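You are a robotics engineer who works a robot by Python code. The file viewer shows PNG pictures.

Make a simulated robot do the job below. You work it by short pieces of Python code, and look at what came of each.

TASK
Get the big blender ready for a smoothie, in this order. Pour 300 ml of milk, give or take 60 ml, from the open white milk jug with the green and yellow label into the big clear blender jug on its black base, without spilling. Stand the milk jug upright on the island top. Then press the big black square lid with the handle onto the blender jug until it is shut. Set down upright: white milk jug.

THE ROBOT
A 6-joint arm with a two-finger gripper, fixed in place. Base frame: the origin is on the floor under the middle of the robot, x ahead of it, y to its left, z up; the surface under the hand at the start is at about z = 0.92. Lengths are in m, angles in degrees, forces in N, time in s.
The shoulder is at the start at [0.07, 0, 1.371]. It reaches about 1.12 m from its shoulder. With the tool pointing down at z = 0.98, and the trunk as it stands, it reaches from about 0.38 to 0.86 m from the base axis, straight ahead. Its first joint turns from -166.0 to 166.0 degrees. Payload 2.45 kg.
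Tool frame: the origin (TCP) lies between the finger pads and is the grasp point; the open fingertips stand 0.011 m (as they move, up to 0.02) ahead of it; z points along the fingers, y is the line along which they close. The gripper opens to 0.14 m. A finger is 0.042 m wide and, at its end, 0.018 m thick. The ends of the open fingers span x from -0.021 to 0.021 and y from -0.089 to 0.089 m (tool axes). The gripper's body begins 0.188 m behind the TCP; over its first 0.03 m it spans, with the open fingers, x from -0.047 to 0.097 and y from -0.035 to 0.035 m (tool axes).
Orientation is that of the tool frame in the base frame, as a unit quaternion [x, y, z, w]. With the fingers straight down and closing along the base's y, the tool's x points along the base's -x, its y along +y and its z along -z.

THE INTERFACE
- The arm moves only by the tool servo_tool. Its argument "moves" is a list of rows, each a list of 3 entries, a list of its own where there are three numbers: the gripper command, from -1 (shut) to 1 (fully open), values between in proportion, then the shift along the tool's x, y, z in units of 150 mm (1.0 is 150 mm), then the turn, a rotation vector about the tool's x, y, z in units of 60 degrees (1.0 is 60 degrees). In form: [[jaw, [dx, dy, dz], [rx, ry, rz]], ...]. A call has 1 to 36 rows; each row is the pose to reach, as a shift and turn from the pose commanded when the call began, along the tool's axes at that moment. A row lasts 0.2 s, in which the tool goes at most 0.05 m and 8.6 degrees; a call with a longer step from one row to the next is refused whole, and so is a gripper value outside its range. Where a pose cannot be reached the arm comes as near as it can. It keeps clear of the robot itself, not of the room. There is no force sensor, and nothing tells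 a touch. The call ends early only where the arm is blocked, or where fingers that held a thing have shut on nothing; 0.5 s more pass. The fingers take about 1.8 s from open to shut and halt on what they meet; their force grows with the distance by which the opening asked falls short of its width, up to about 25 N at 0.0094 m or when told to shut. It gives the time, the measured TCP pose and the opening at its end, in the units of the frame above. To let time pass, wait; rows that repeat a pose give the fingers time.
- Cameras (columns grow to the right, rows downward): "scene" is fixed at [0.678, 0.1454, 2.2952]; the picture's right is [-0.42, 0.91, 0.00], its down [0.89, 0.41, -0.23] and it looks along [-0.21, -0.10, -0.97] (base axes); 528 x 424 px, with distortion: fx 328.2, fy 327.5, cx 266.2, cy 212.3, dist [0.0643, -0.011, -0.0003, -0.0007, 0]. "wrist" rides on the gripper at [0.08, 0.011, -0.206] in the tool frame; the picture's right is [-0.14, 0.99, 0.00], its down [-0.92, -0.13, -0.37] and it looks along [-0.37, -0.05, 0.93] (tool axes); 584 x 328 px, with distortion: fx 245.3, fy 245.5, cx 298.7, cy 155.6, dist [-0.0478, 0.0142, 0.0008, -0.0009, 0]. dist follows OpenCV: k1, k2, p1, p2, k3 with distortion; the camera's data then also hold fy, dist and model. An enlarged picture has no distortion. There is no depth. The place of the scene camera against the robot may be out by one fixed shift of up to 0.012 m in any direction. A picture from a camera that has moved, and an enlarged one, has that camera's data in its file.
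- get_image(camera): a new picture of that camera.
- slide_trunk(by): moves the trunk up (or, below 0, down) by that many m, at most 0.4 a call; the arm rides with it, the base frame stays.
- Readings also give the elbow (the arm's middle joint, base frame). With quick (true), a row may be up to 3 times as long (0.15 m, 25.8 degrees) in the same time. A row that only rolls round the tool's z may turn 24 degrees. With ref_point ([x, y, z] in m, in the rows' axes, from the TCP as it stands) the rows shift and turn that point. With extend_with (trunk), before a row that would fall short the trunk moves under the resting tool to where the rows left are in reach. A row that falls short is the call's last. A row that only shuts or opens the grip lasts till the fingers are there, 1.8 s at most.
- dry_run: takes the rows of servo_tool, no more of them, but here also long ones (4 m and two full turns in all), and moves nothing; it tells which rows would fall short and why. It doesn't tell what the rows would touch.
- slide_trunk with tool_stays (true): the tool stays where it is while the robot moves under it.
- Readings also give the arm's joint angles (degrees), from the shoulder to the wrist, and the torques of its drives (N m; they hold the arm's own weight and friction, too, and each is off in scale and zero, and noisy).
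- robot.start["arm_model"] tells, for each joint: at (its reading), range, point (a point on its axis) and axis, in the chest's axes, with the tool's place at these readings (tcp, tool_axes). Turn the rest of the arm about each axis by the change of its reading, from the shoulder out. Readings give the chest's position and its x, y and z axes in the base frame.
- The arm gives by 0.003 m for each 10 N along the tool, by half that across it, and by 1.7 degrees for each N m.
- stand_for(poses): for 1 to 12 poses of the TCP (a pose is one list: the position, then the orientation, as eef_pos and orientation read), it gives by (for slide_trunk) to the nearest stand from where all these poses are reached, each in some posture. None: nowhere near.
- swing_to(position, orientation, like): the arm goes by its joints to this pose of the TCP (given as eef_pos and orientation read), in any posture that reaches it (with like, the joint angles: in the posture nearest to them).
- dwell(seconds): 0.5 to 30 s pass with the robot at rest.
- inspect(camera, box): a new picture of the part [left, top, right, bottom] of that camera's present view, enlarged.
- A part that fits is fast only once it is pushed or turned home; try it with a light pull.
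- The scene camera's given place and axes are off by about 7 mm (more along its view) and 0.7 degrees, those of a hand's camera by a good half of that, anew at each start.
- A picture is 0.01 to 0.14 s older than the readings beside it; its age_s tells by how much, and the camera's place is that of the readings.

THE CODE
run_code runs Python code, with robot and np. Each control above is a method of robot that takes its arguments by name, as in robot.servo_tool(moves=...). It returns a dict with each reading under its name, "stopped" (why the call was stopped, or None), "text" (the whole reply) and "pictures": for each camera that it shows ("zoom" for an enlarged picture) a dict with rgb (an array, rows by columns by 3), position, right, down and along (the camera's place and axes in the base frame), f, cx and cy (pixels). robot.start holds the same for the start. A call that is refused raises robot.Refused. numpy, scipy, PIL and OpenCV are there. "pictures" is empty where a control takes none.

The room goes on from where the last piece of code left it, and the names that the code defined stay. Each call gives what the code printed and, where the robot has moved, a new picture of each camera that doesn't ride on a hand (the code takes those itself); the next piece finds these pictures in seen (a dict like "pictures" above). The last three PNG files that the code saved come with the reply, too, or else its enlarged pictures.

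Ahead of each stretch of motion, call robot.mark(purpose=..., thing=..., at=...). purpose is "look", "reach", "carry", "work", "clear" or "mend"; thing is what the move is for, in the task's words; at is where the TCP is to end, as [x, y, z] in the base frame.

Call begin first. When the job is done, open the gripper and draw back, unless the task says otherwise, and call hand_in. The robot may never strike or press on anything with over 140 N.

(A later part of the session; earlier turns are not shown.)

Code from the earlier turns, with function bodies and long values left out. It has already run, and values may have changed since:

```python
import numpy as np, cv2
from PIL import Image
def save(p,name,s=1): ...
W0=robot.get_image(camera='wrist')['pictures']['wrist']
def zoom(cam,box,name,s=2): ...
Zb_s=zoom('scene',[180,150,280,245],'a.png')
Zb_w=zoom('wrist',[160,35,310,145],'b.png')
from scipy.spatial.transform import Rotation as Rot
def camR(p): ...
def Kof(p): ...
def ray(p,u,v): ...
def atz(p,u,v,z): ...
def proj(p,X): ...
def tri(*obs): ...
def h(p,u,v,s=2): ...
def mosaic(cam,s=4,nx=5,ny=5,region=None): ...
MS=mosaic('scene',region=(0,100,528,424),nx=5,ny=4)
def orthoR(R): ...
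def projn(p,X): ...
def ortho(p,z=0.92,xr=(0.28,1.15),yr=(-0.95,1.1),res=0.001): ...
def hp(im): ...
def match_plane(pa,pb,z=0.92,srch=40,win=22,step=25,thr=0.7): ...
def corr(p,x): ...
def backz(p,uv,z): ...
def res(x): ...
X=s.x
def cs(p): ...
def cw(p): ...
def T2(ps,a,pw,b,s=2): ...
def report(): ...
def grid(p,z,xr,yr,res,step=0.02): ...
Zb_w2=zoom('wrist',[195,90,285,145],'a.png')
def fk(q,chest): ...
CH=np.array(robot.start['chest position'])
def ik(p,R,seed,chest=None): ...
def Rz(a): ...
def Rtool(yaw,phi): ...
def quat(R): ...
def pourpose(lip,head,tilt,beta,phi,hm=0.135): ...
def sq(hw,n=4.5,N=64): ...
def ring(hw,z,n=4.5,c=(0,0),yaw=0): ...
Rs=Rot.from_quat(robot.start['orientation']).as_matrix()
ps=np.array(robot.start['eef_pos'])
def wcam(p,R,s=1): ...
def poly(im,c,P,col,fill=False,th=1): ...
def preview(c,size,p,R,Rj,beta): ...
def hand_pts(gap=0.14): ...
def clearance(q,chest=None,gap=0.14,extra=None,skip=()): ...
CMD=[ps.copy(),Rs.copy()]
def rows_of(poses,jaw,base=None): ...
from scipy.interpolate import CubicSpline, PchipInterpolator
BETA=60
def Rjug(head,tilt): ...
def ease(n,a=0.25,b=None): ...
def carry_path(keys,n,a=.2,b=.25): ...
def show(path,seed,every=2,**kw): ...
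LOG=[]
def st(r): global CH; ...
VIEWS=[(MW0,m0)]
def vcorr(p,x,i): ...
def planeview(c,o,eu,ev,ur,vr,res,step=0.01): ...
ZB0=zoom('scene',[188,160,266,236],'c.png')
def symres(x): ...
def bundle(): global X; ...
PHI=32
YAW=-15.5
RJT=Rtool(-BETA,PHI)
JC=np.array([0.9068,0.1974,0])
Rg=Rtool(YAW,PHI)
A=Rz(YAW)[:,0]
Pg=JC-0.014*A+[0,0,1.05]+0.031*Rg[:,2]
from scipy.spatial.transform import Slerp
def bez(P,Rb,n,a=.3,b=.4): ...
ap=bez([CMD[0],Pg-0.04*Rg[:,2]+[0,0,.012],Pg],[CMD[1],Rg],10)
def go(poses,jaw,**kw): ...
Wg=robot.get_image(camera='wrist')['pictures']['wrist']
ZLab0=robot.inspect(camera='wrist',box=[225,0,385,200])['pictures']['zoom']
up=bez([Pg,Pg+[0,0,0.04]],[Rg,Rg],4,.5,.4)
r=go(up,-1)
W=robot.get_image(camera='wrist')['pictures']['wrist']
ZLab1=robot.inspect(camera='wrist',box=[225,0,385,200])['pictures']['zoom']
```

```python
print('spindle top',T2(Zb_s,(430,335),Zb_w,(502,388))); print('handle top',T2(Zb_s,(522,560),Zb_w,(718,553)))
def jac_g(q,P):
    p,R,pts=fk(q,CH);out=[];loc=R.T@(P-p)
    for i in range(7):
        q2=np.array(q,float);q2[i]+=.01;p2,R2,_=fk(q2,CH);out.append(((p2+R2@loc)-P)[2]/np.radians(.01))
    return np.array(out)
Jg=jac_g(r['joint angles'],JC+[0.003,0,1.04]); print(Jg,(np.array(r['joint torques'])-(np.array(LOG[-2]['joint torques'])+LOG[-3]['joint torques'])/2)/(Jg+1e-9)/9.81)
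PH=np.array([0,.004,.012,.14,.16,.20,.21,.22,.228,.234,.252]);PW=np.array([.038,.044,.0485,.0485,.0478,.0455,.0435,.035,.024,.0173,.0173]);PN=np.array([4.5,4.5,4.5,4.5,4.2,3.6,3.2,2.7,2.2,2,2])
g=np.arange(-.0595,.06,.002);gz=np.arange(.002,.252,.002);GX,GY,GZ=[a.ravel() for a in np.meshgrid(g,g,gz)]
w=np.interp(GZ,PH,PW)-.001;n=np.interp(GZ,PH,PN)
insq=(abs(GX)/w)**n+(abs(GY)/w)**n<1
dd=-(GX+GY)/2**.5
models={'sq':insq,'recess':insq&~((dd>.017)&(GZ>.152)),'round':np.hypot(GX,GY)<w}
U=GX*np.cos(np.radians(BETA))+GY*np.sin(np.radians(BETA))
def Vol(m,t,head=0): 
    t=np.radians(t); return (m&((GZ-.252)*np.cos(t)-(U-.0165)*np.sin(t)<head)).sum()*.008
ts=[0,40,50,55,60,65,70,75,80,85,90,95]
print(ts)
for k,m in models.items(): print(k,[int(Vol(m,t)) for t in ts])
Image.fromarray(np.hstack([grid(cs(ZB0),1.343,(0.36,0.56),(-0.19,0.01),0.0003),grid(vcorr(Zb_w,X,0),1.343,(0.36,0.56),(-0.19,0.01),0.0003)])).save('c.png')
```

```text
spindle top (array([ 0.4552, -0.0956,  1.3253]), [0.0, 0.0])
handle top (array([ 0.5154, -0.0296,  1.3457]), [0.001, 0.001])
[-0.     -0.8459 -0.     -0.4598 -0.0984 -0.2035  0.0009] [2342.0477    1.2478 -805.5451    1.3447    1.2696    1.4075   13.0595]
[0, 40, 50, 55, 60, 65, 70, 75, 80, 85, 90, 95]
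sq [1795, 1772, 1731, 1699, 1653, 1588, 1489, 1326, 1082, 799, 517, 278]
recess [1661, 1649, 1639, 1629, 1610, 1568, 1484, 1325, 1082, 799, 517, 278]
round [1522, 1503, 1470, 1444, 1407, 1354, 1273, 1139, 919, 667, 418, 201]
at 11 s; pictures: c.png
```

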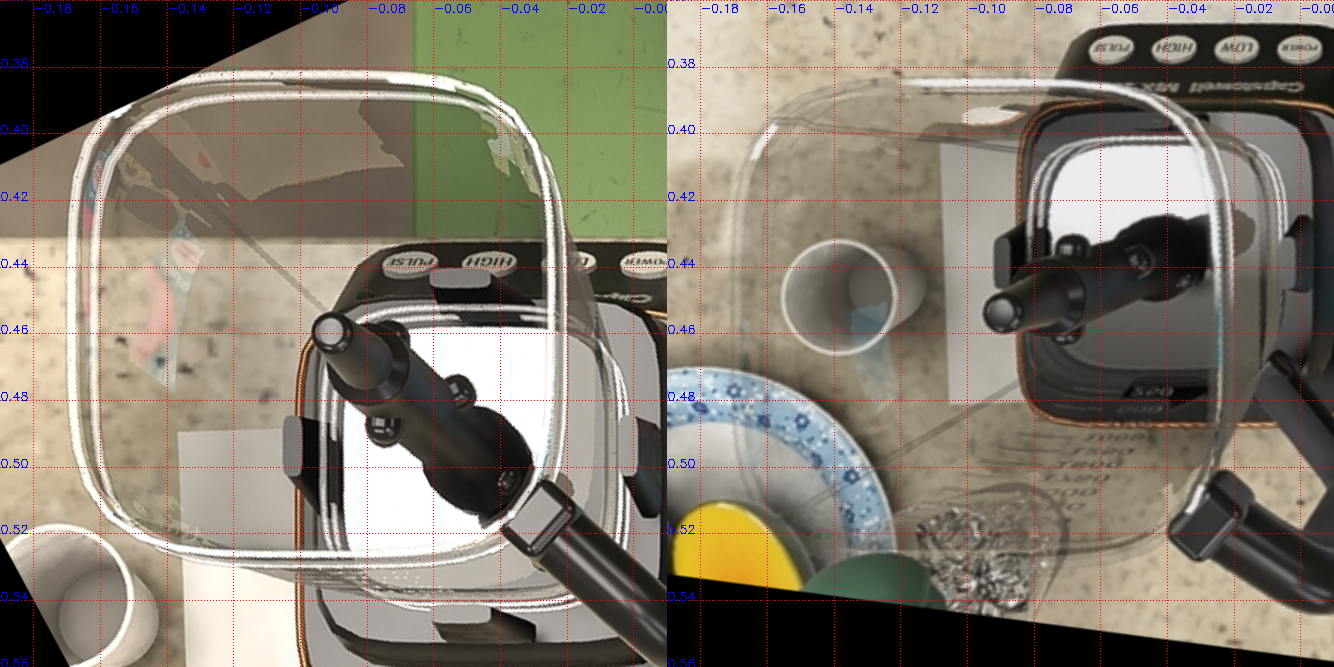

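```python
BC=np.array([0.4557,-0.0955,1.346])
pg=np.array(LOG[2]['eef_pos']);Rgm=Rot.from_quat(LOG[2]['orientation']).as_matrix()
JB=JC+0.003*A+[0,0,0.9207]
hs=np.r_[np.linspace(0,.2,21),np.linspace(.203,.252,18)]
JW=np.vstack([ring(np.interp(z,PH,PW),z,np.interp(z,PH,PN),yaw=YAW) for z in hs])+JB
JT=(JW-pg)@Rgm
LIPT=Rgm.T@(JB+[0,0,.252]+0.0173*Rz(YAW+BETA)[:,0]-pg); print(LIPT)
def hand_pts(gap=0.14):
    P=[]
    for z in np.linspace(-0.19,0.015,22):
        yi=np.interp(z,[-0.19,0.0,0.015],[0.024,gap/2,gap/2+.003]); yo=np.interp(z,[-0.19,-.005,0.015],[0.04,gap/2+.025,gap/2+.018])
        P+=[[x,s*y,z,0] for x in(-.021,.021) for y in (yi,yo) for s in(1,-1)]
    P+=[[x,y,z,0] for x in np.linspace(-.047,.097,12) for y in np.linspace(-.035,.035,5) for z in(-.188,-.23)]
    P+=[[0,0,-0.24,0.045],[0,0,-0.28,0.05],[0,0,-0.32,0.065]]
    return np.array(P)
from scipy.spatial import cKDTree
BL=np.vstack([ring(np.interp(z,[1.08,1.346],[.06,.075]),z,c=BC[:2]) for z in np.linspace(1.08,1.346,30)]+[BC+np.array([[d*.707+e*.707,d*.707-e*.707,0.002] for d in np.linspace(.08,.15,12) for e in(-.012,0,.012)])])
BT=cKDTree(BL)
def bclear(p,R): return round(BT.query(JT@R.T+p)[0].min(),3),round((BT.query(hand_pts(.105)[:,:3]@R.T+p)[0]-hand_pts(.105)[:,3]).min(),3)
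HEAD=160
LIPXY=BC[:2]+[0.036,0.002]
def lipz(t): return np.interp(t,[40,55,65,75,85,95],[.115,.088,.073,.063,.056,.05])
def pour(t,dz=0):
    R=Rjug(HEAD,t)@RJT; return np.r_[LIPXY,BC[2]+lipz(t)+dz]-R@LIPT,R
for t in (40,55,65,70,75,80,85,90,95): print(t,pour(t)[0],bclear(*pour(t)))
pe=pour(58,0.004)[0]
H0=YAW+BETA
keys=[[0,*CMD[0],H0,0],[.15,0.92,0.185,1.175,H0+4,0],[.42,0.915,0.10,1.265,76,0],[.68,0.80,-0.02,1.335,120,10],[.86,0.695,-0.095,1.37,148,34],[1,*pe,HEAD,58]]
cp=carry_path(keys,36,.12,.22); qe=show(cp,np.array(r['joint angles']),gap=.105,extra=np.c_[JT[::7],np.zeros(len(JT[::7]))])
print([bclear(*c) for c in cp[10:]])
CAMt=Rs.T@(cw(W0)['position']-ps); CAMR=Rs.T@camR(cw(W0))
im=cv2.resize(W['rgb'],None,fx=2,fy=2)
for t,col in((58,(255,0,0)),(75,(0,255,0)),(88,(0,0,255))):
    c=wcam(*pour(t),2)
    for z,hw in((1.10,.053),(1.13,.055)): poly(im,c,ring(hw,z,c=BC[:2]),col)
Image.fromarray(im).save('a.png')
print(robot.dry_run(moves=rows_of(cp,-1))['text'])
```

```text
[-0.1175  0.0158 -0.0735]
40 [ 0.588  -0.12    1.3636] (np.float64(0.005), np.float64(0.005))
55 [ 0.6085 -0.1275  1.3657] (np.float64(0.012), np.float64(0.011))
65 [ 0.6179 -0.1309  1.3728] (np.float64(0.014), np.float64(0.023))
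70 [ 0.6212 -0.1321  1.3794] (np.float64(0.015), np.float64(0.029))
75 [ 0.6236 -0.133   1.3863] (np.float64(0.017), np.float64(0.035))
80 [ 0.6249 -0.1335  1.3949] (np.float64(0.018), np.float64(0.04))
85 [ 0.6253 -0.1336  1.4035] (np.float64(0.019), np.float64(0.045))
90 [ 0.6247 -0.1334  1.4127] (np.float64(0.022), np.float64(0.049))
95 [ 0.6231 -0.1328  1.4217] (np.float64(0.023), np.float64(0.054))
0 [0.919 0.194 1.078] [-24.  62.   0.  82.  69. -36. -41.] dq 1.1 0 0 [('mason_h', 0.03), ('mason', 0.046)]
2 [0.919 0.193 1.11 ] [-24.  58.   0.  84.  70. -35. -43.] dq 2.1 0.019 0.4 [('mason_h', 0.035), ('mason_body', 0.064)]
4 [0.92  0.189 1.153] [-23.  53.   0.  86.  70. -32. -46.] dq 2.4 0.021 1.1 [('mason_h', 0.046), ('mason_body', 0.072)]
6 [0.92  0.182 1.185] [-22.  49.   0.  89.  68. -29. -47.] dq 1.9 0.015 1.4 [('mason_h', 0.069), ('straw', 0.083)]
8 [0.919 0.168 1.209] [-18.  45.   0.  93.  58. -24. -42.] dq 6.1 0.014 2.6 [('mason_h', 0.089), ('bl_handle', 0.092)]
10 [0.918 0.147 1.23 ] [-14.  42.   0.  96.  37. -18. -28.] dq 12.5 0.015 3.5 [('bl_handle', 0.064), ('mason_h', 0.109)]
12 [0.917 0.122 1.248] [ -8.  39.   0.  98.  -2. -15.   2.] dq 22.0 0.015 4.0 [('bl_handle', 0.041), ('blender', 0.09)]
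14 [0.915 0.098 1.267] [ -2.  37.   0.  97. -48. -17.  38.] dq 21.3 0.015 4.1 [('bl_handle', 0.039), ('blender', 0.077)]
16 [0.9   0.071 1.285] [  5.  36.   0.  96. -78. -26.  59.] dq 13.3 0.019 5.1 [('bl_handle', 0.061), ('blender', 0.075)]
18 [0.872 0.041 1.303] [ 11.  35.   0.  94. -97. -38.  65.] dq 8.2 0.024 5.8 [('blender', 0.089), ('bl_handle', 0.099)]
20 [0.836 0.01  1.32 ] [  17.   35.    0.   90. -109.  -50.   64.] dq 6.2 0.025 6.0 [('blender', 0.108), ('bl_handle', 0.14)]
22 [ 0.8   -0.02   1.335] [  22.   35.    0.   86. -118.  -61.   60.] dq 5.3 0.023 5.7 [('blender', 0.134), ('bl_handle', 0.134)]
24 [ 0.766 -0.048  1.35 ] [  25.   35.    0.   82. -124.  -70.   53.] dq 4.4 0.024 6.5 [('bl_handle', 0.113), ('blender', 0.131)]
26 [ 0.728 -0.076  1.364] [  28.   32.    0.   83. -129.  -74.   41.] dq 6.7 0.024 7.0 [('bl_handle', 0.085), ('blender', 0.103)]
28 [ 0.69  -0.098  1.37 ] [  31.   28.    0.   88. -130.  -75.   26.] dq 7.6 0.021 6.1 [('blender', 0.064), ('bl_handle', 0.077)]
30 [ 0.655 -0.114  1.371] [  34.   24.    0.   95. -130.  -74.   10.] dq 7.6 0.018 5.4 [('blender', 0.036), ('bl_handle', 0.065)]
32 [ 0.628 -0.124  1.372] [  37.   20.    0.  101. -128.  -72.   -3.] dq 5.9 0.013 3.9 [('blender', 0.019), ('bl_handle', 0.057)]
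34 [ 0.614 -0.128  1.372] [  39.   19.    0.  104. -126.  -71.  -10.] dq 2.8 0.006 1.8 [('blender', 0.008), ('bl_handle', 0.056)]
35 [ 0.612 -0.129  1.372] [  40.   18.    0.  105. -126.  -71.  -11.] dq 1.0 0.002 0.6 [('blender', 0.007), ('bl_handle', 0.056)]
[(np.float64(0.32), np.float64(0.098)), (np.float64(0.316), np.float64(0.081)), (np.float64(0.311), np.float64(0.067)), (np.float64(0.307), np.float64(0.058)), (np.float64(0.302), np.float64(0.059)), (np.float64(0.292), np.float64(0.067)), (np.float64(0.278), np.float64(0.083)), (np.float64(0.259), np.float64(0.1)), (np.float64(0.239), np.float64(0.116)), (np.float64(0.219), np.float64(0.119)), (np.float64(0.199), np.float64(0.119)), (np.float64(0.183), np.float64(0.125)), (np.float64(0.169), np.float64(0.137)), (np.float64(0.158), np.float64(0.139)), (np.float64(0.147), np.float64(0.123)), (np.float64(0.132), np.float64(0.108)), (np.float64(0.116), np.float64(0.099)), (np.float64(0.102), np.float64(0.097)), (np.float64(0.09), np.float64(0.081)), (np.float64(0.08), np.float64(0.063)), (np.float64(0.06), np.float64(0.048)), (np.float64(0.045), np.float64(0.035)), (np.float64(0.032), np.float64(0.026)), (np.float64(0.023), np.float64(0.02)), (np.float64(0.018), np.float64(0.016)), (np.float64(0.016), np.float64(0.015))]
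every row is in reach
at 11 s; pictures: scene, a.png
```

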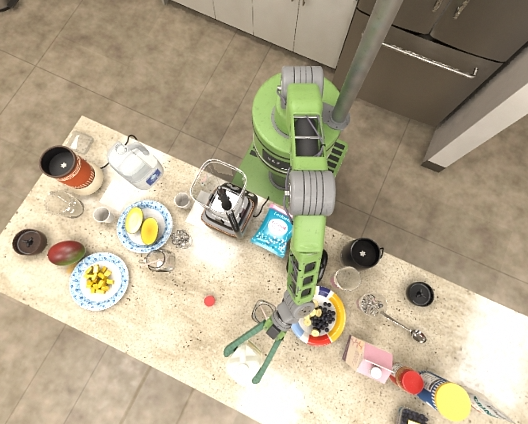

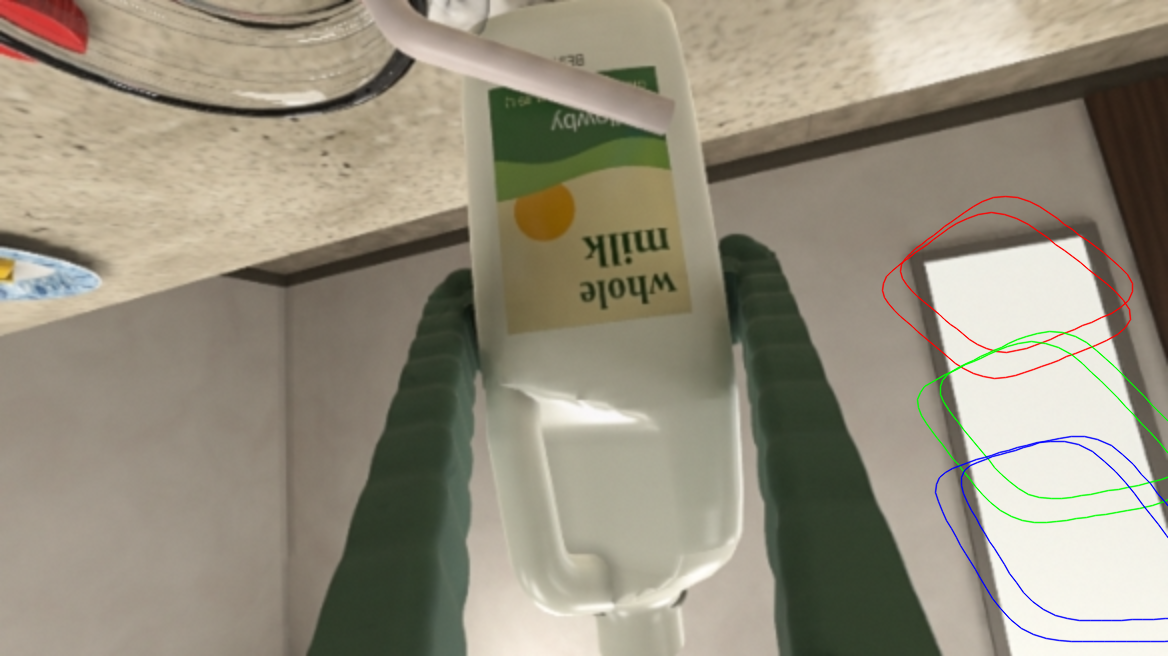

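```python
def retime(dense,seed,n,a=.15,b=.2,vq=12,vp=.028,vr=6.5):
    Q=[];
    for p,R in dense: seed,_=ik(p,R,seed);Q.append(seed)
    Q=np.array(Q);P=np.array([d[0] for d in dense]);RR=Rot.from_matrix([d[1] for d in dense])
    d=np.sqrt((abs(np.diff(Q,axis=0)).max(1)/vq)**2+(np.linalg.norm(np.diff(P,axis=0),axis=1)/vp)**2+(np.degrees((RR[1:]*RR[:-1].inv()).magnitude())/vr)**2)+1e-9
    s=np.r_[0,np.cumsum(d)];s/=s[-1];u=ease(n,a,b).clip(0,1);sl=Slerp(s,RR)
    return [(np.array([np.interp(x,s,P[:,k]) for k in range(3)]),sl(x).as_matrix()) for x in u]
def dense_carry(keys):
    K=np.array(keys,float);V=PchipInterpolator(K[:,0],K[:,1:])(np.linspace(K[0,0],K[-1,0],120))
    return [(v[:3],Rjug(v[3],v[4])@Rtool(-BETA,PHI-v[5])) for v in V]
pe=pour(56,0.012)[0]
keys=[[0,*CMD[0],H0,0,0],[.17,0.925,0.185,1.20,H0+4,0,3],[.42,0.93,0.10,1.305,76,0,7],[.68,0.81,-0.015,1.355,120,9,2],[.86,0.695,-0.095,1.378,148,32,0],[1,*pe,HEAD,56,0]]
cp=retime(dense_carry(keys),np.array(r['joint angles']),36,.12,.2,vq=10)
qe=show(cp,np.array(r['joint angles']),gap=.105,extra=np.c_[JT[::7],np.zeros(len(JT[::7]))])
print(np.array([bclear(*c) for c in cp[8:]]).T)
print(robot.dry_run(moves=rows_of(cp,-1))['text'])
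```

```text
0 [0.919 0.194 1.08 ] [-24.  61.   0.  82.  69. -36. -41.] dq 1.1 0 0 [('mason_h', 0.03), ('mason', 0.048)]
2 [0.922 0.192 1.13 ] [-24.  56.   0.  85.  70. -35. -43.] dq 3.0 0.03 0.9 [('mason_h', 0.039), ('mason_body', 0.072)]
4 [0.925 0.185 1.202] [-22.  49.   0.  89.  66. -32. -45.] dq 3.9 0.037 2.3 [('mason_h', 0.087), ('straw', 0.095)]
6 [0.928 0.163 1.248] [-18.  43.   0.  94.  48. -27. -35.] dq 10.4 0.021 3.7 [('bl_handle', 0.089), ('straw', 0.125)]
8 [0.929 0.142 1.271] [-13.  40.   0.  98.  25. -23. -18.] dq 12.1 0.015 3.3 [('bl_handle', 0.06), ('blender', 0.112)]
10 [0.93  0.123 1.288] [ -8.  38.   0.  99.  -1. -21.   0.] dq 12.8 0.012 2.9 [('bl_handle', 0.042), ('blender', 0.092)]
12 [0.93  0.106 1.301] [ -3.  37.   0.  98. -26. -22.  20.] dq 12.9 0.011 2.9 [('bl_handle', 0.038), ('blender', 0.08)]
14 [0.927 0.088 1.313] [  1.  36.   0.  97. -52. -25.  39.] dq 12.5 0.011 3.4 [('bl_handle', 0.049), ('blender', 0.076)]
16 [0.912 0.066 1.324] [  7.  36.   0.  95. -75. -32.  54.] dq 11.1 0.016 4.4 [('bl_handle', 0.076), ('blender', 0.081)]
18 [0.883 0.041 1.335] [ 12.  35.   0.  92. -93. -42.  62.] dq 8.7 0.021 5.4 [('blender', 0.098), ('bl_handle', 0.114)]
20 [0.846 0.013 1.345] [  18.   35.    0.   87. -107.  -53.   65.] dq 6.3 0.025 5.9 [('blender', 0.122), ('bl_handle', 0.15)]
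22 [ 0.807 -0.017  1.356] [  22.   36.    0.   82. -117.  -65.   62.] dq 5.6 0.025 6.1 [('bl_handle', 0.143), ('blender', 0.146)]
24 [ 0.768 -0.048  1.366] [  25.   36.    0.   79. -124.  -73.   54.] dq 4.4 0.025 6.4 [('bl_handle', 0.118), ('blender', 0.138)]
26 [ 0.729 -0.075  1.375] [  28.   33.    0.   80. -129.  -77.   43.] dq 6.1 0.024 6.2 [('bl_handle', 0.088), ('blender', 0.108)]
28 [ 0.691 -0.097  1.378] [  31.   29.    0.   85. -131.  -77.   29.] dq 7.4 0.022 5.9 [('blender', 0.067), ('bl_handle', 0.076)]
30 [ 0.654 -0.113  1.378] [  34.   24.    0.   93. -131.  -76.   13.] dq 7.6 0.019 5.5 [('blender', 0.035), ('bl_handle', 0.068)]
32 [ 0.626 -0.123  1.378] [  37.   21.    0.   99. -129.  -74.    1.] dq 6.0 0.013 4.0 [('blender', 0.018), ('bl_handle', 0.061)]
34 [ 0.611 -0.127  1.378] [  39.   19.    0.  103. -128.  -73.   -7.] dq 2.9 0.006 1.9 [('blender', 0.01), ('bl_handle', 0.059)]
35 [ 0.61  -0.128  1.378] [  39.   18.    0.  103. -127.  -73.   -8.] dq 1.0 0.002 0.6 [('blender', 0.01), ('bl_handle', 0.059)]
[[0.319 0.316 0.314 0.313 0.311 0.309 0.303 0.294 0.282 0.267 0.248 0.229
  0.21  0.193 0.178 0.165 0.153 0.138 0.122 0.108 0.096 0.085 0.066 0.05
  0.037 0.028 0.023 0.021]
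 [0.09  0.078 0.068 0.06  0.058 0.061 0.068 0.081 0.099 0.115 0.127 0.133
  0.133 0.139 0.151 0.143 0.127 0.111 0.101 0.097 0.083 0.065 0.049 0.035
  0.025 0.018 0.014 0.013]]
every row is in reach
at 11 s; pictures: scene
```

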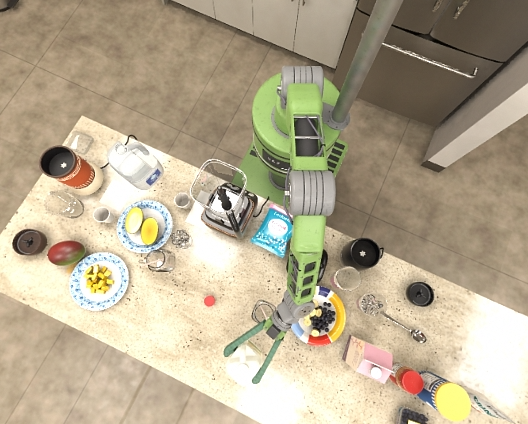

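```python
HEAD=166
pe=pour(56,0.016)[0]
keys=[[0,*CMD[0],H0,0,0],[.17,0.925,0.185,1.20,H0+4,0,3],[.42,0.93,0.10,1.305,76,0,7],[.68,0.81,-0.01,1.357,121,9,2],[.86,0.70,-0.085,1.382,152,32,0],[1,*pe,HEAD,56,0]]
cp=retime(dense_carry(keys),np.array(r['joint angles']),36,.15,.2,vq=10)
cl=np.array([bclear(*c) for c in cp]);print(cl.min(0))
d=robot.dry_run(moves=rows_of(cp,-1))['text'];print(d)
assert cl.min()>0.018 and 'every row is in reach' in d
robot.mark(purpose='carry',thing='white milk jug',at=pe.tolist())
r=go(cp,-1)
W=robot.get_image(camera='wrist')['pictures']['wrist']; save(W,'a.png',2)
Zs=zoom('scene',[150,140,290,300],'b.png')
Zw56=zoom('wrist',[400,60,584,230],'c.png')
```

```text
[0.025 0.017]
every row is in reach
Traceback (most recent call last):
  File "code25", line 7, in <module>
    assert cl.min()>0.018 and 'every row is in reach' in d
           ^^^^^^^^^^^^^^^^^^^^^^^^^^^^^^^^^^^^^^^^^^^^^^^
AssertionError
at 11 s; pictures: scene
```

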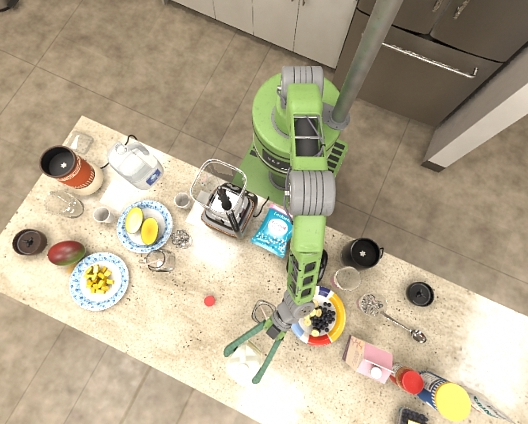

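```python
robot.mark(purpose='carry',thing='white milk jug',at=pe.tolist())
r=go(cp,-1)
W=robot.get_image(camera='wrist')['pictures']['wrist']; save(W,'a.png',2)
Zs=zoom('scene',[150,140,290,300],'b.png')
Zw56=zoom('wrist',[400,60,584,230],'c.png')
```

```text
None t 18.2 p [0.6128, -0.1164, 1.3816] gap 0.1054 
 q [37.9, 20.7, 0.0, 99.1, -129.6, -77.6, -8.4] 
 tau [0.4, -29.72, -0.38, -13.75, 3.67, -1.85, -0.21] chest [0.0398 0.001  1.3708] 
 err [ 0.0003 -0.001  -0.0007] [0.5  0.55 0.41]
b.png (425, 528, 3) 873.2 385.5 192.1
c.png (327, 584, 3) 452.5 -12.1 184.7
at 18 s; pictures: scene, a.png, b.png, c.png
```

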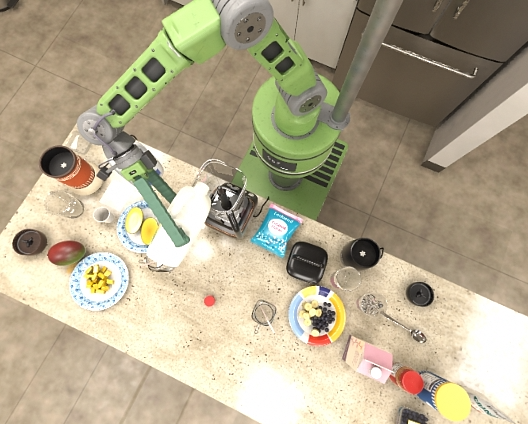

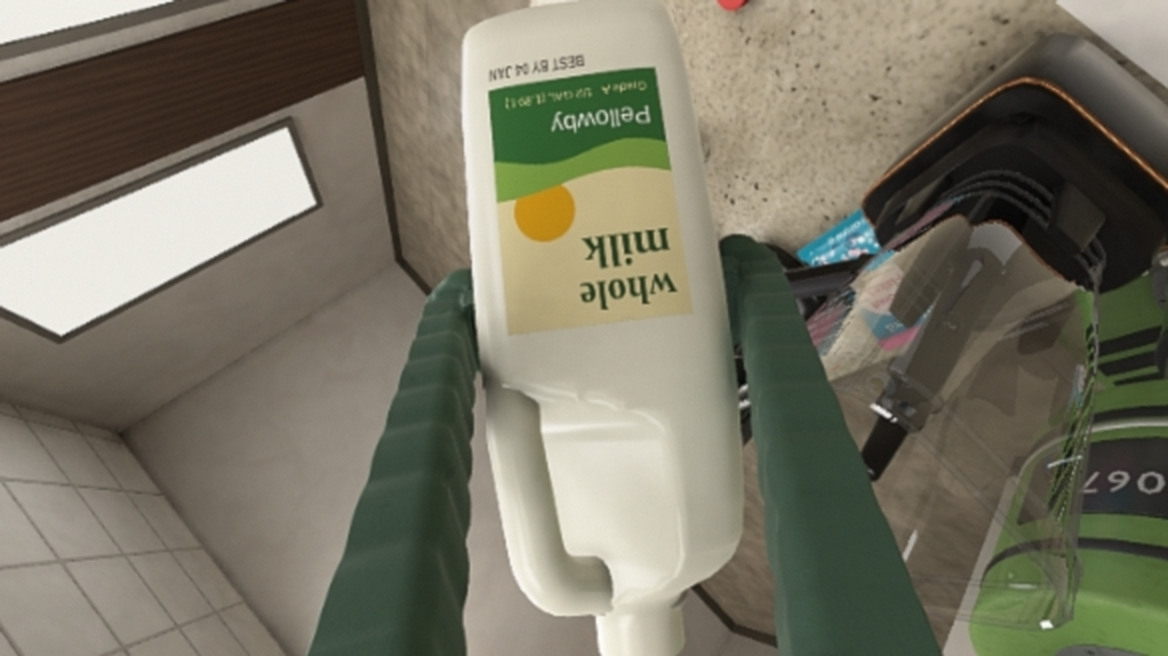

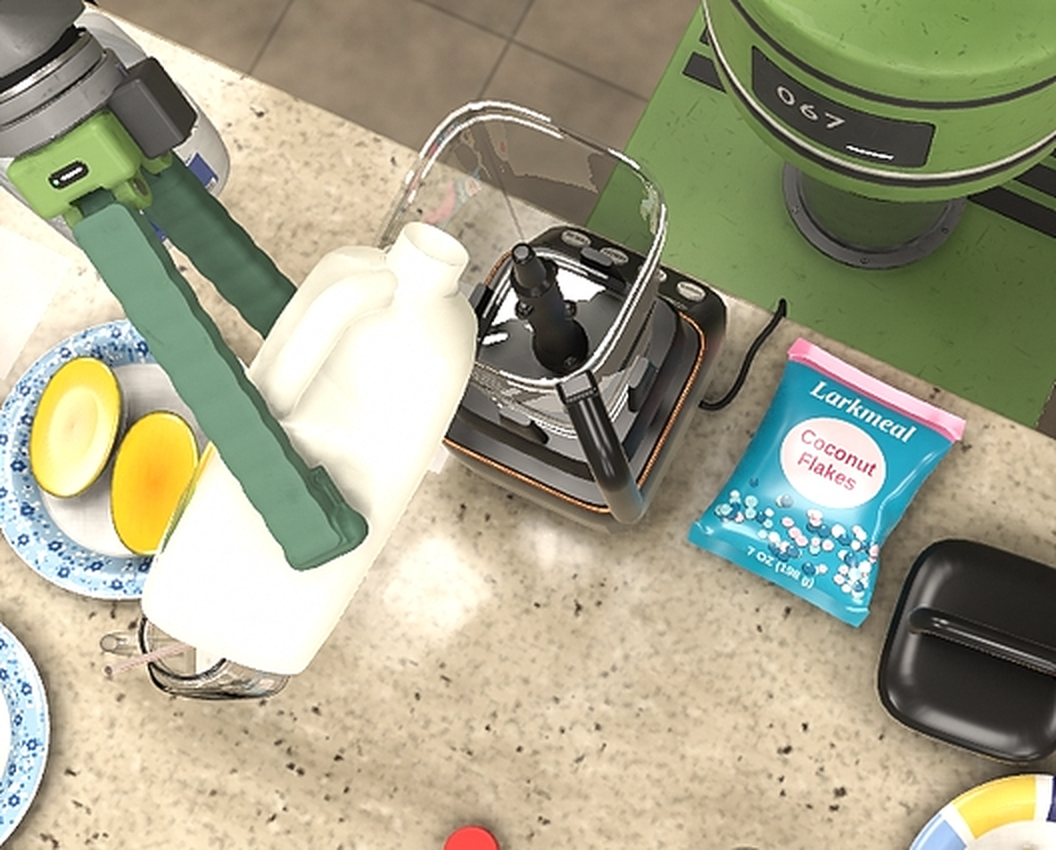

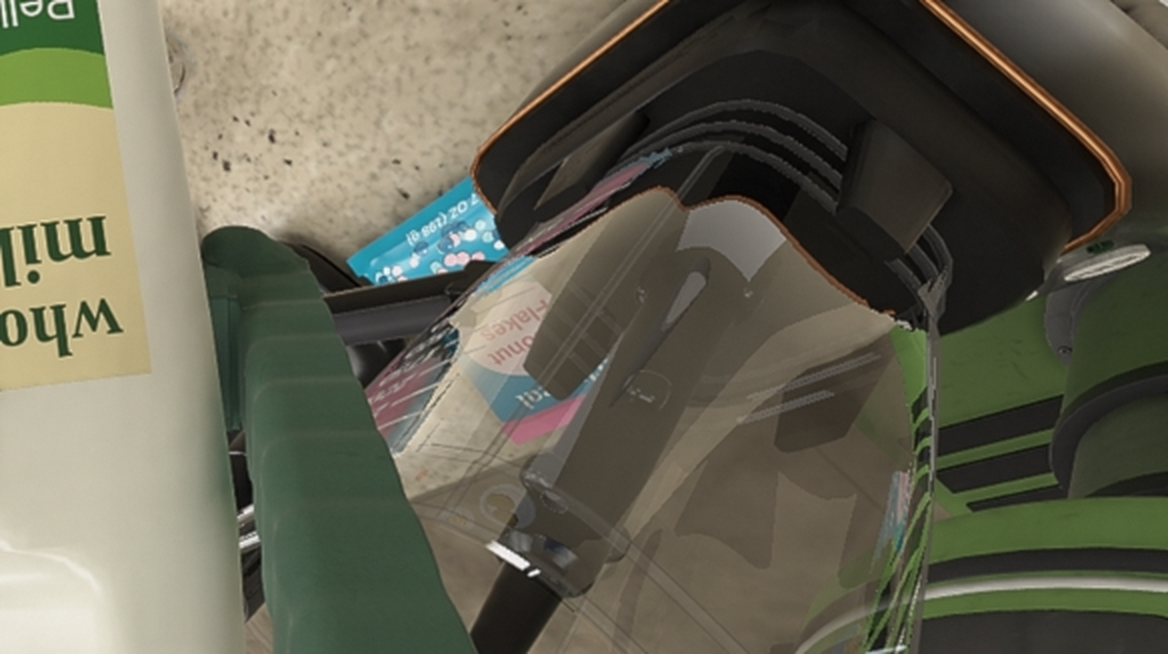

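```python
def meas(r=None):
    r=LOG[-1] if r is None else r
    return np.array(r['eef_pos']),Rot.from_quat(r['orientation']).as_matrix()
JAX=Rgm.T@[0,0,1.]
def tiltnow(r=None):
    p,R=meas(r); return round(float(np.degrees(np.arccos((R@JAX)[2]))),2),(p+R@LIPT-BC).round(4)
print(tiltnow())
def up2(c,s=2): return dict(c,rgb=cv2.resize(c['rgb'],None,fx=s,fy=s,interpolation=cv2.INTER_CUBIC),f=c['f']*s,cx=(c['cx']+.5)*s-.5,cy=(c['cy']+.5)*s-.5)
p,R=meas(); c=up2(cs(Zs)); im=c['rgb'].copy()
for k in (0,10,20,38): poly(im,c,JT[k*64:k*64+64]@R.T+p,(255,0,0))
poly(im,c,ring(.074,1.346,c=BC[:2]),(0,0,255)); Image.fromarray(im).save('a.png')
MW2=mosaic('wrist',s=4,nx=3,ny=6,region=(330,0,584,328))
m2=match_plane(cs(MS),cw(MW2),srch=15,thr=0.7); print(len(m2),m2[::8,4:])
c=cw(MW2); d=BC-c['position']; d[2]=0; d/=np.linalg.norm(d); eu=np.cross(d,[0,0,1]); print(c['position'],d)
def gam(im,g=0.55): return (255*(im/255.)**g).astype(np.uint8)
Image.fromarray(gam(planeview(c,[BC[0],BC[1],0],eu,[0,0,1],(-.14,.14),(.85,1.35),0.0005,0.02))).save('b.png')
Image.fromarray(gam(MW2['rgb'][150:1100,1600:2450])).save('c.png')
```

```text
(55.41, array([ 0.0367, -0.0005,  0.1031]))
71 [[ 0.417   0.537  -0.0061  0.0089  0.8204]
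 [ 0.592   0.012  -0.0011 -0.0023  0.9156]
 [ 0.617   0.012  -0.0011 -0.0023  0.9666]
 [ 0.617   0.212  -0.0016 -0.0026  0.8748]
 [ 0.642   0.187  -0.0016 -0.0024  0.959 ]
 [ 0.667   0.137  -0.0015 -0.0024  0.9572]
 [ 0.692   0.062  -0.0013 -0.0024  0.9731]
 [ 0.717   0.087  -0.0014 -0.0023  0.9697]
 [ 0.767   0.062  -0.0014 -0.0022  0.9768]]
[ 0.5892 -0.3124  1.4902] [-0.5243  0.8516  0.    ]
at 18 s; pictures: a.png, b.png, c.png
```

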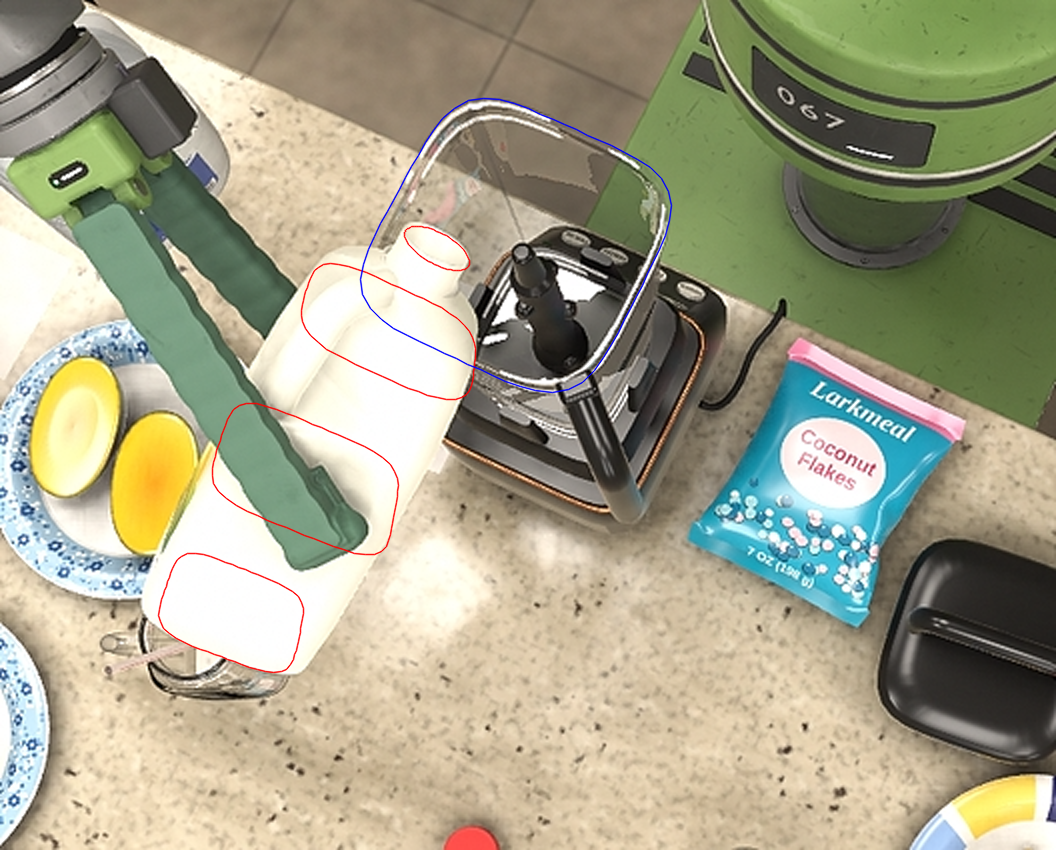

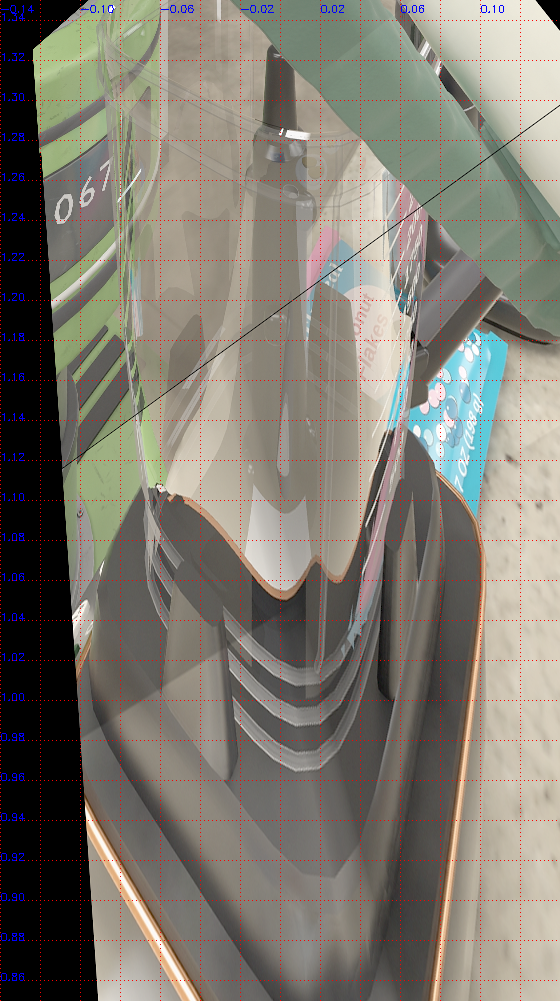

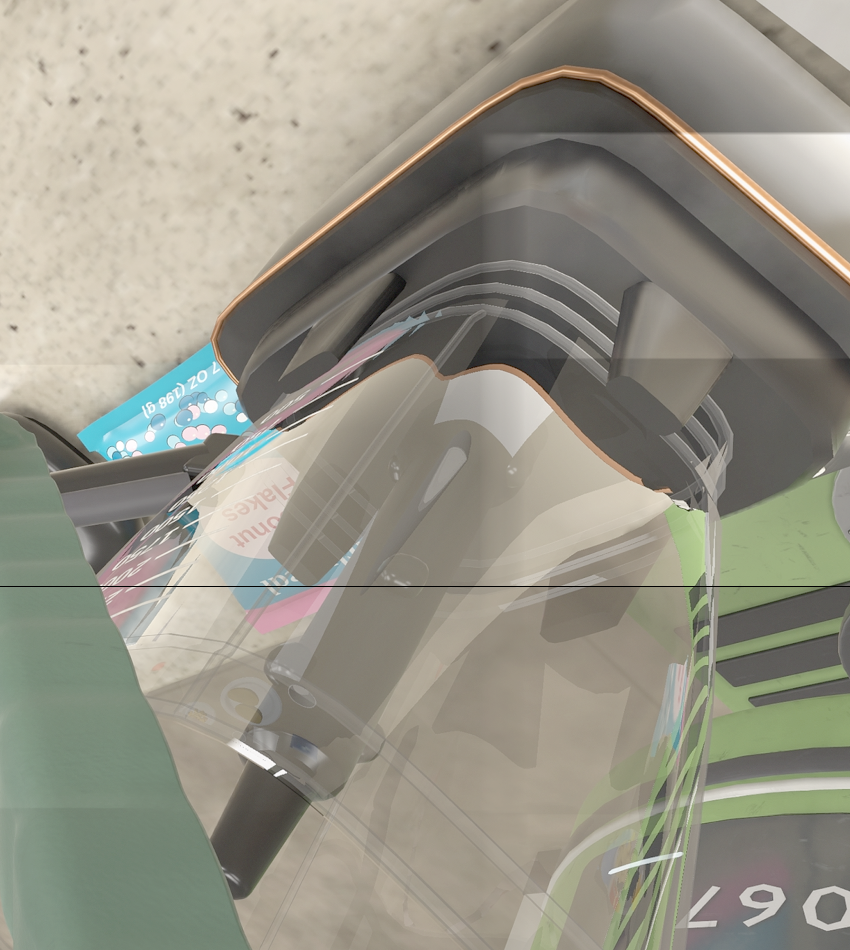

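```python
m2=m2[(abs(m2[:,6]+.0014)<.002)&(abs(m2[:,7]+.0024)<.002)]
VIEWS.append((MW2,m2)); bundle()
Zk=zoom('wrist',[400,85,500,185],'a.png')
Zk2=robot.inspect(camera='wrist',box=[430,90,490,140])['pictures']['zoom']
Image.fromarray(gam(up2(Zk2)['rgb'])).save('a.png')
def wall(c,hw0=.055,hw1=.073,z0=1.08):
    ev=np.array([(hw1-hw0)/(1.346-z0),0,1]); o=np.array([BC[0]+hw0,BC[1],z0])-ev*z0
    return gam(planeview(c,o,[0,1,0],ev,(-.07,.07),(1.05,1.30),0.0003),.7)
Image.fromarray(np.hstack([wall(vcorr(Zb_w2,X,0)),wall(vcorr(Zk,X,2)),wall(cs(ZB0))])).save('b.png')
Image.fromarray(np.hstack([gam(grid(c,1.08,(0.37,0.54),(-0.18,-0.01),0.0003,0.01),.7) for c in(vcorr(Zb_w,X,0),vcorr(MW2,X,2),cs(ZB0))])).save('c.png')
```

```text
scene [0.0079 0.0004 0.0162] [-0.049   0.4941 -0.5166] wrist [-0.0037  0.0015 -0.0018] [-0.4928  0.2991 -0.3314] z 0.9199790569733004
sd [0.001  0.0011 0.0015] [0.0005 0.0008 0.0009] 0.0011303608786604436
[[-0.0002  0.0002 -0.0002 -0.001   0.0008  0.0006]
 [-0.0003 -0.0003 -0.0001  0.0004  0.0002 -0.0006]
 [-0.0002  0.0001  0.0003  0.0002 -0.0018  0.0001]]
[0.123  0.4854 1.9302]
a.png (327, 584, 3) 779.2 -200.9 231.7
at 18 s; pictures: a.png, b.png, c.png
```

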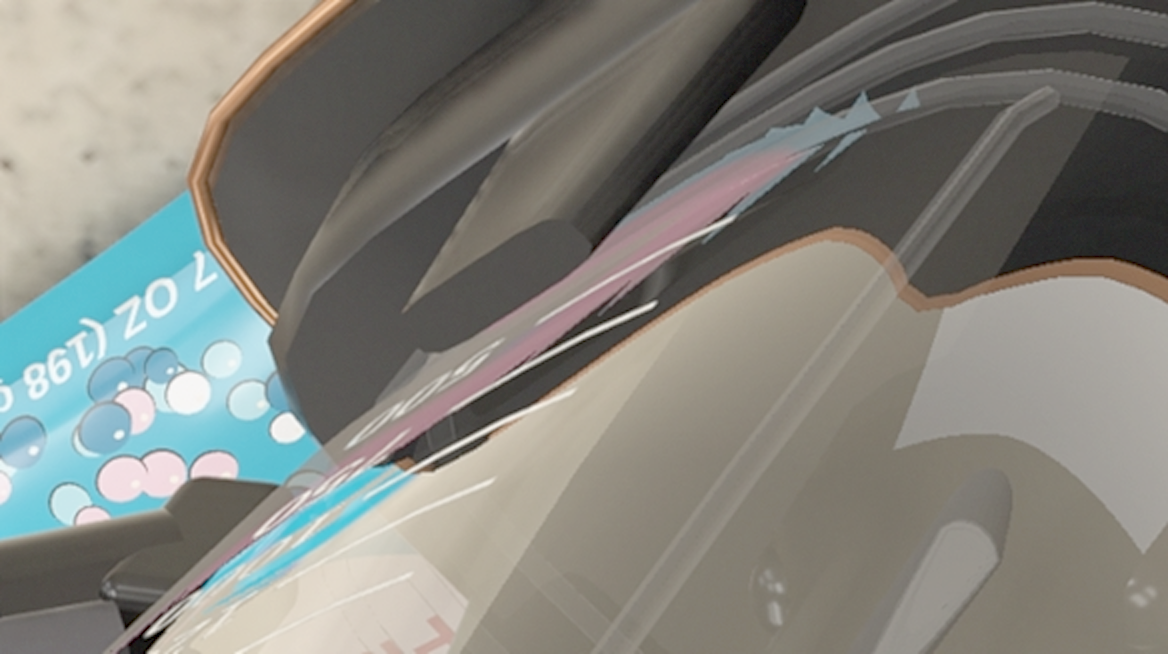

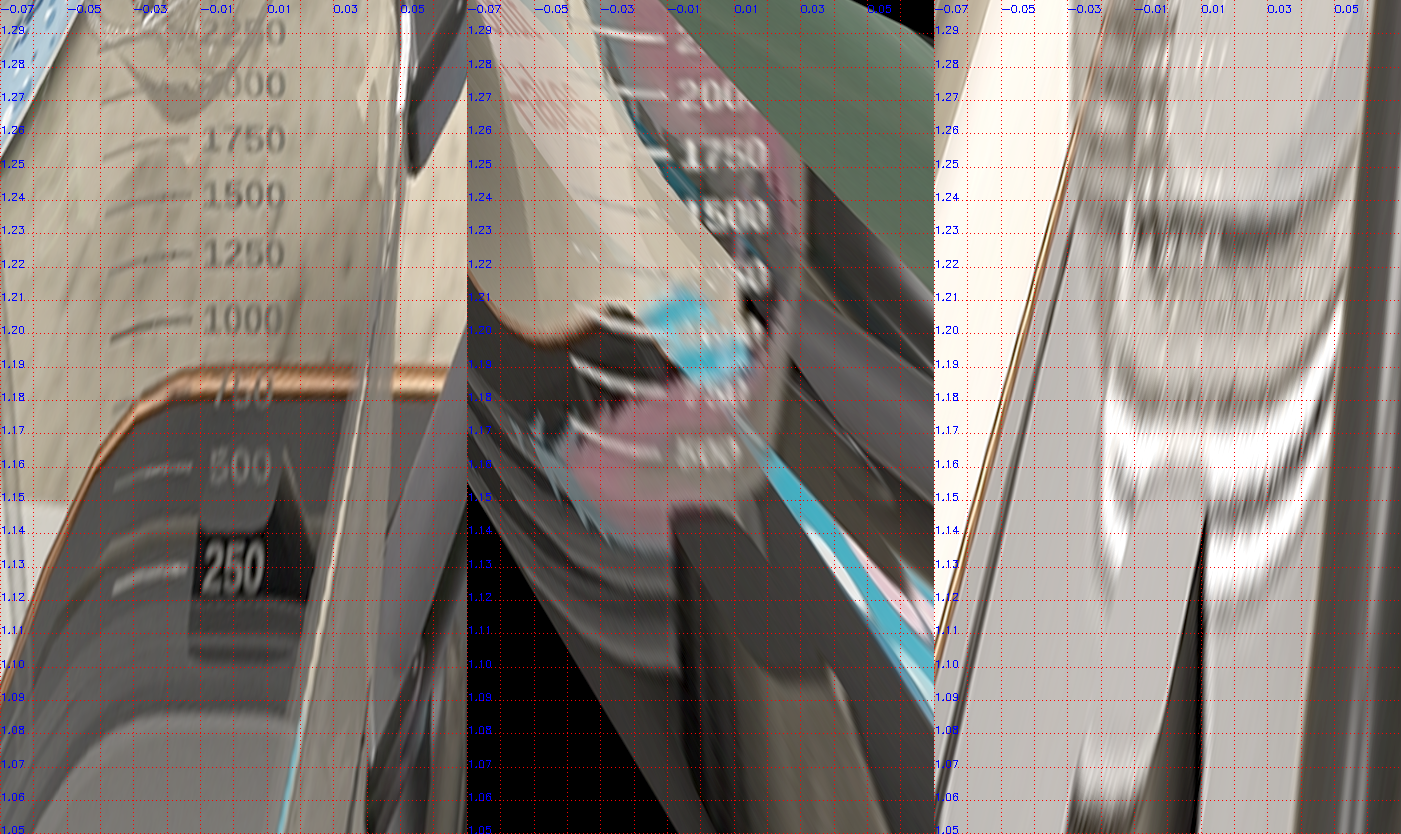

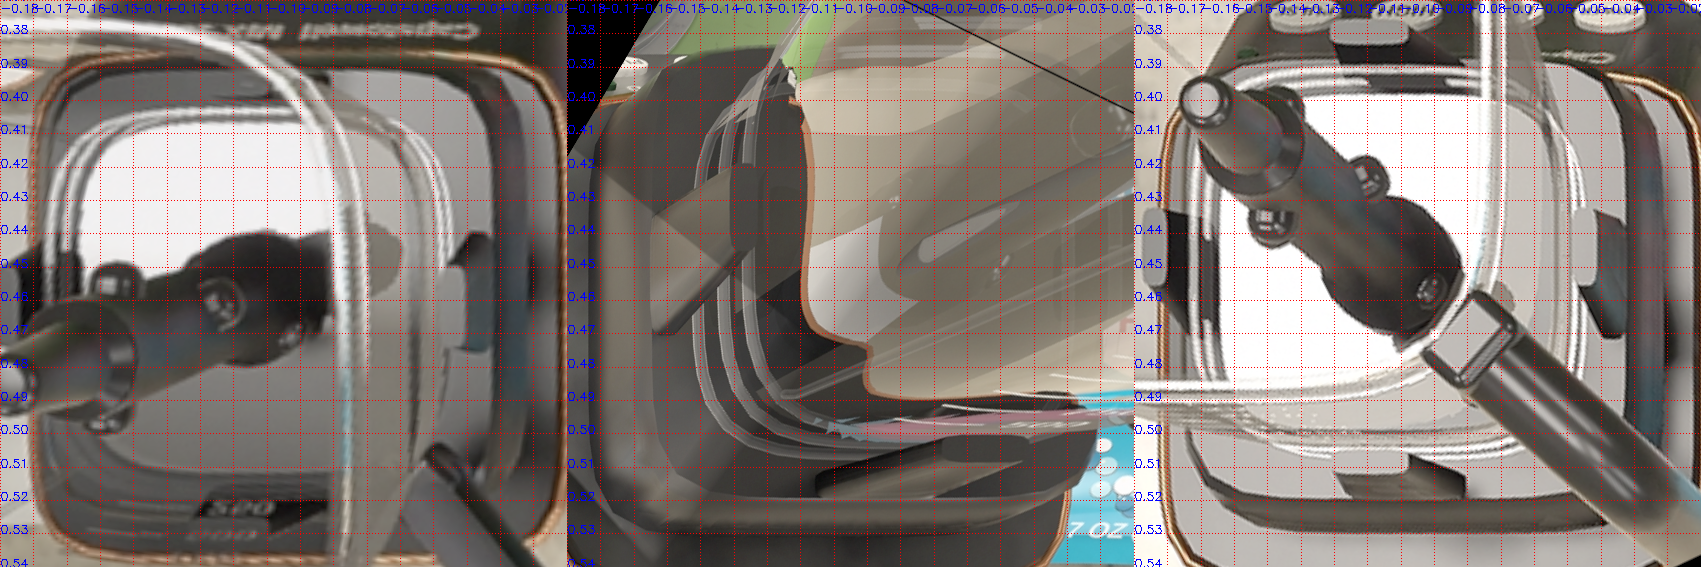

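```python
def wallpt(u,v,hw0=.055,hw1=.073,z0=1.08): return np.array([BC[0]+hw0+(hw1-hw0)*(v-z0)/(1.346-z0),BC[1]+u,v])
def px2(x,y,k): return (-.07+(x-467*k)*.0003,1.30-y*.0003)
c0=vcorr(Zb_w2,X,0);c2=vcorr(Zk,X,2)
for ml,a,b in [(500,(192,467),(660,455)),(750,(190,392),(664,396)),(1000,(192,320),(664,336)),(1750,(188,140),(668,155)),(2000,(187,86),(667,96))]:
    print(ml,tri((c0,*projn(c0,wallpt(*px2(*a,0)))[0][0]),(c2,*projn(c2,wallpt(*px2(*b,1)))[0][0])))
ck=vcorr(Zk2,X,2)
for ml,a,b in [(500,(485,274),(734,217)),(750,(459,305),(655,304)),(1000,(431,334),(573,392)),(1250,(404,362),(493,481)),(1500,(377,390),(411,575))]:
    print(ml,tri(h(c0,*a),h(ck,*b)))
print([atz(*h(c0,515,240),z) for z in (1.125,1.13,1.135,1.14,1.145)])
print([atz(*h(c0,597,236),z) for z in (1.125,1.13,1.135,1.14,1.145)])
print('spindle',tri(h(cs(Zb_s),430,335),h(vcorr(Zb_w,X,0),502,388)))
Image.fromarray(np.vstack([np.hstack([gam(grid(c,z,(0.37,0.54),(-0.18,-0.01),0.0003,0.02),.7) for c in(vcorr(Zb_w,X,0),vcorr(MW2,X,2),cs(ZB0))]) for z in(1.105,1.115)])).save('c.png')
```

```text
500 (array([ 0.5159, -0.1071,  1.1625]), [0.0003, 0.0003])
750 (array([ 0.5178, -0.1081,  1.1835]), [0.0004, 0.0004])
1000 (array([ 0.5195, -0.1084,  1.2021]), [0.0, 0.0])
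1750 (array([ 0.5232, -0.109 ,  1.2577]), [0.0004, 0.0004])
2000 (array([ 0.5242, -0.109 ,  1.2747]), [0.0005, 0.0005])
500 (array([ 0.5141, -0.1284,  1.1626]), [0.0003, 0.0003])
750 (array([ 0.5161, -0.1293,  1.1837]), [0.0001, 0.0001])
1000 (array([ 0.5178, -0.1303,  1.2038]), [0.0002, 0.0002])
1250 (array([ 0.5192, -0.1312,  1.2224]), [0.0003, 0.0003])
1500 (array([ 0.5204, -0.1319,  1.2404]), [0.0003, 0.0003])
[array([ 0.5136, -0.1309,  1.125 ]), array([ 0.5127, -0.1294,  1.13  ]), array([ 0.5119, -0.128 ,  1.135 ]), array([ 0.511 , -0.1265,  1.14  ]), array([ 0.5102, -0.1251,  1.145 ])]
[array([ 0.5152, -0.1113,  1.125 ]), array([ 0.5143, -0.11  ,  1.13  ]), array([ 0.5134, -0.1087,  1.135 ]), array([ 0.5126, -0.1074,  1.14  ]), array([ 0.5117, -0.1061,  1.145 ])]
spindle (array([ 0.4556, -0.0956,  1.3261]), [0.0002, 0.0002])
at 18 s; pictures: c.png
```

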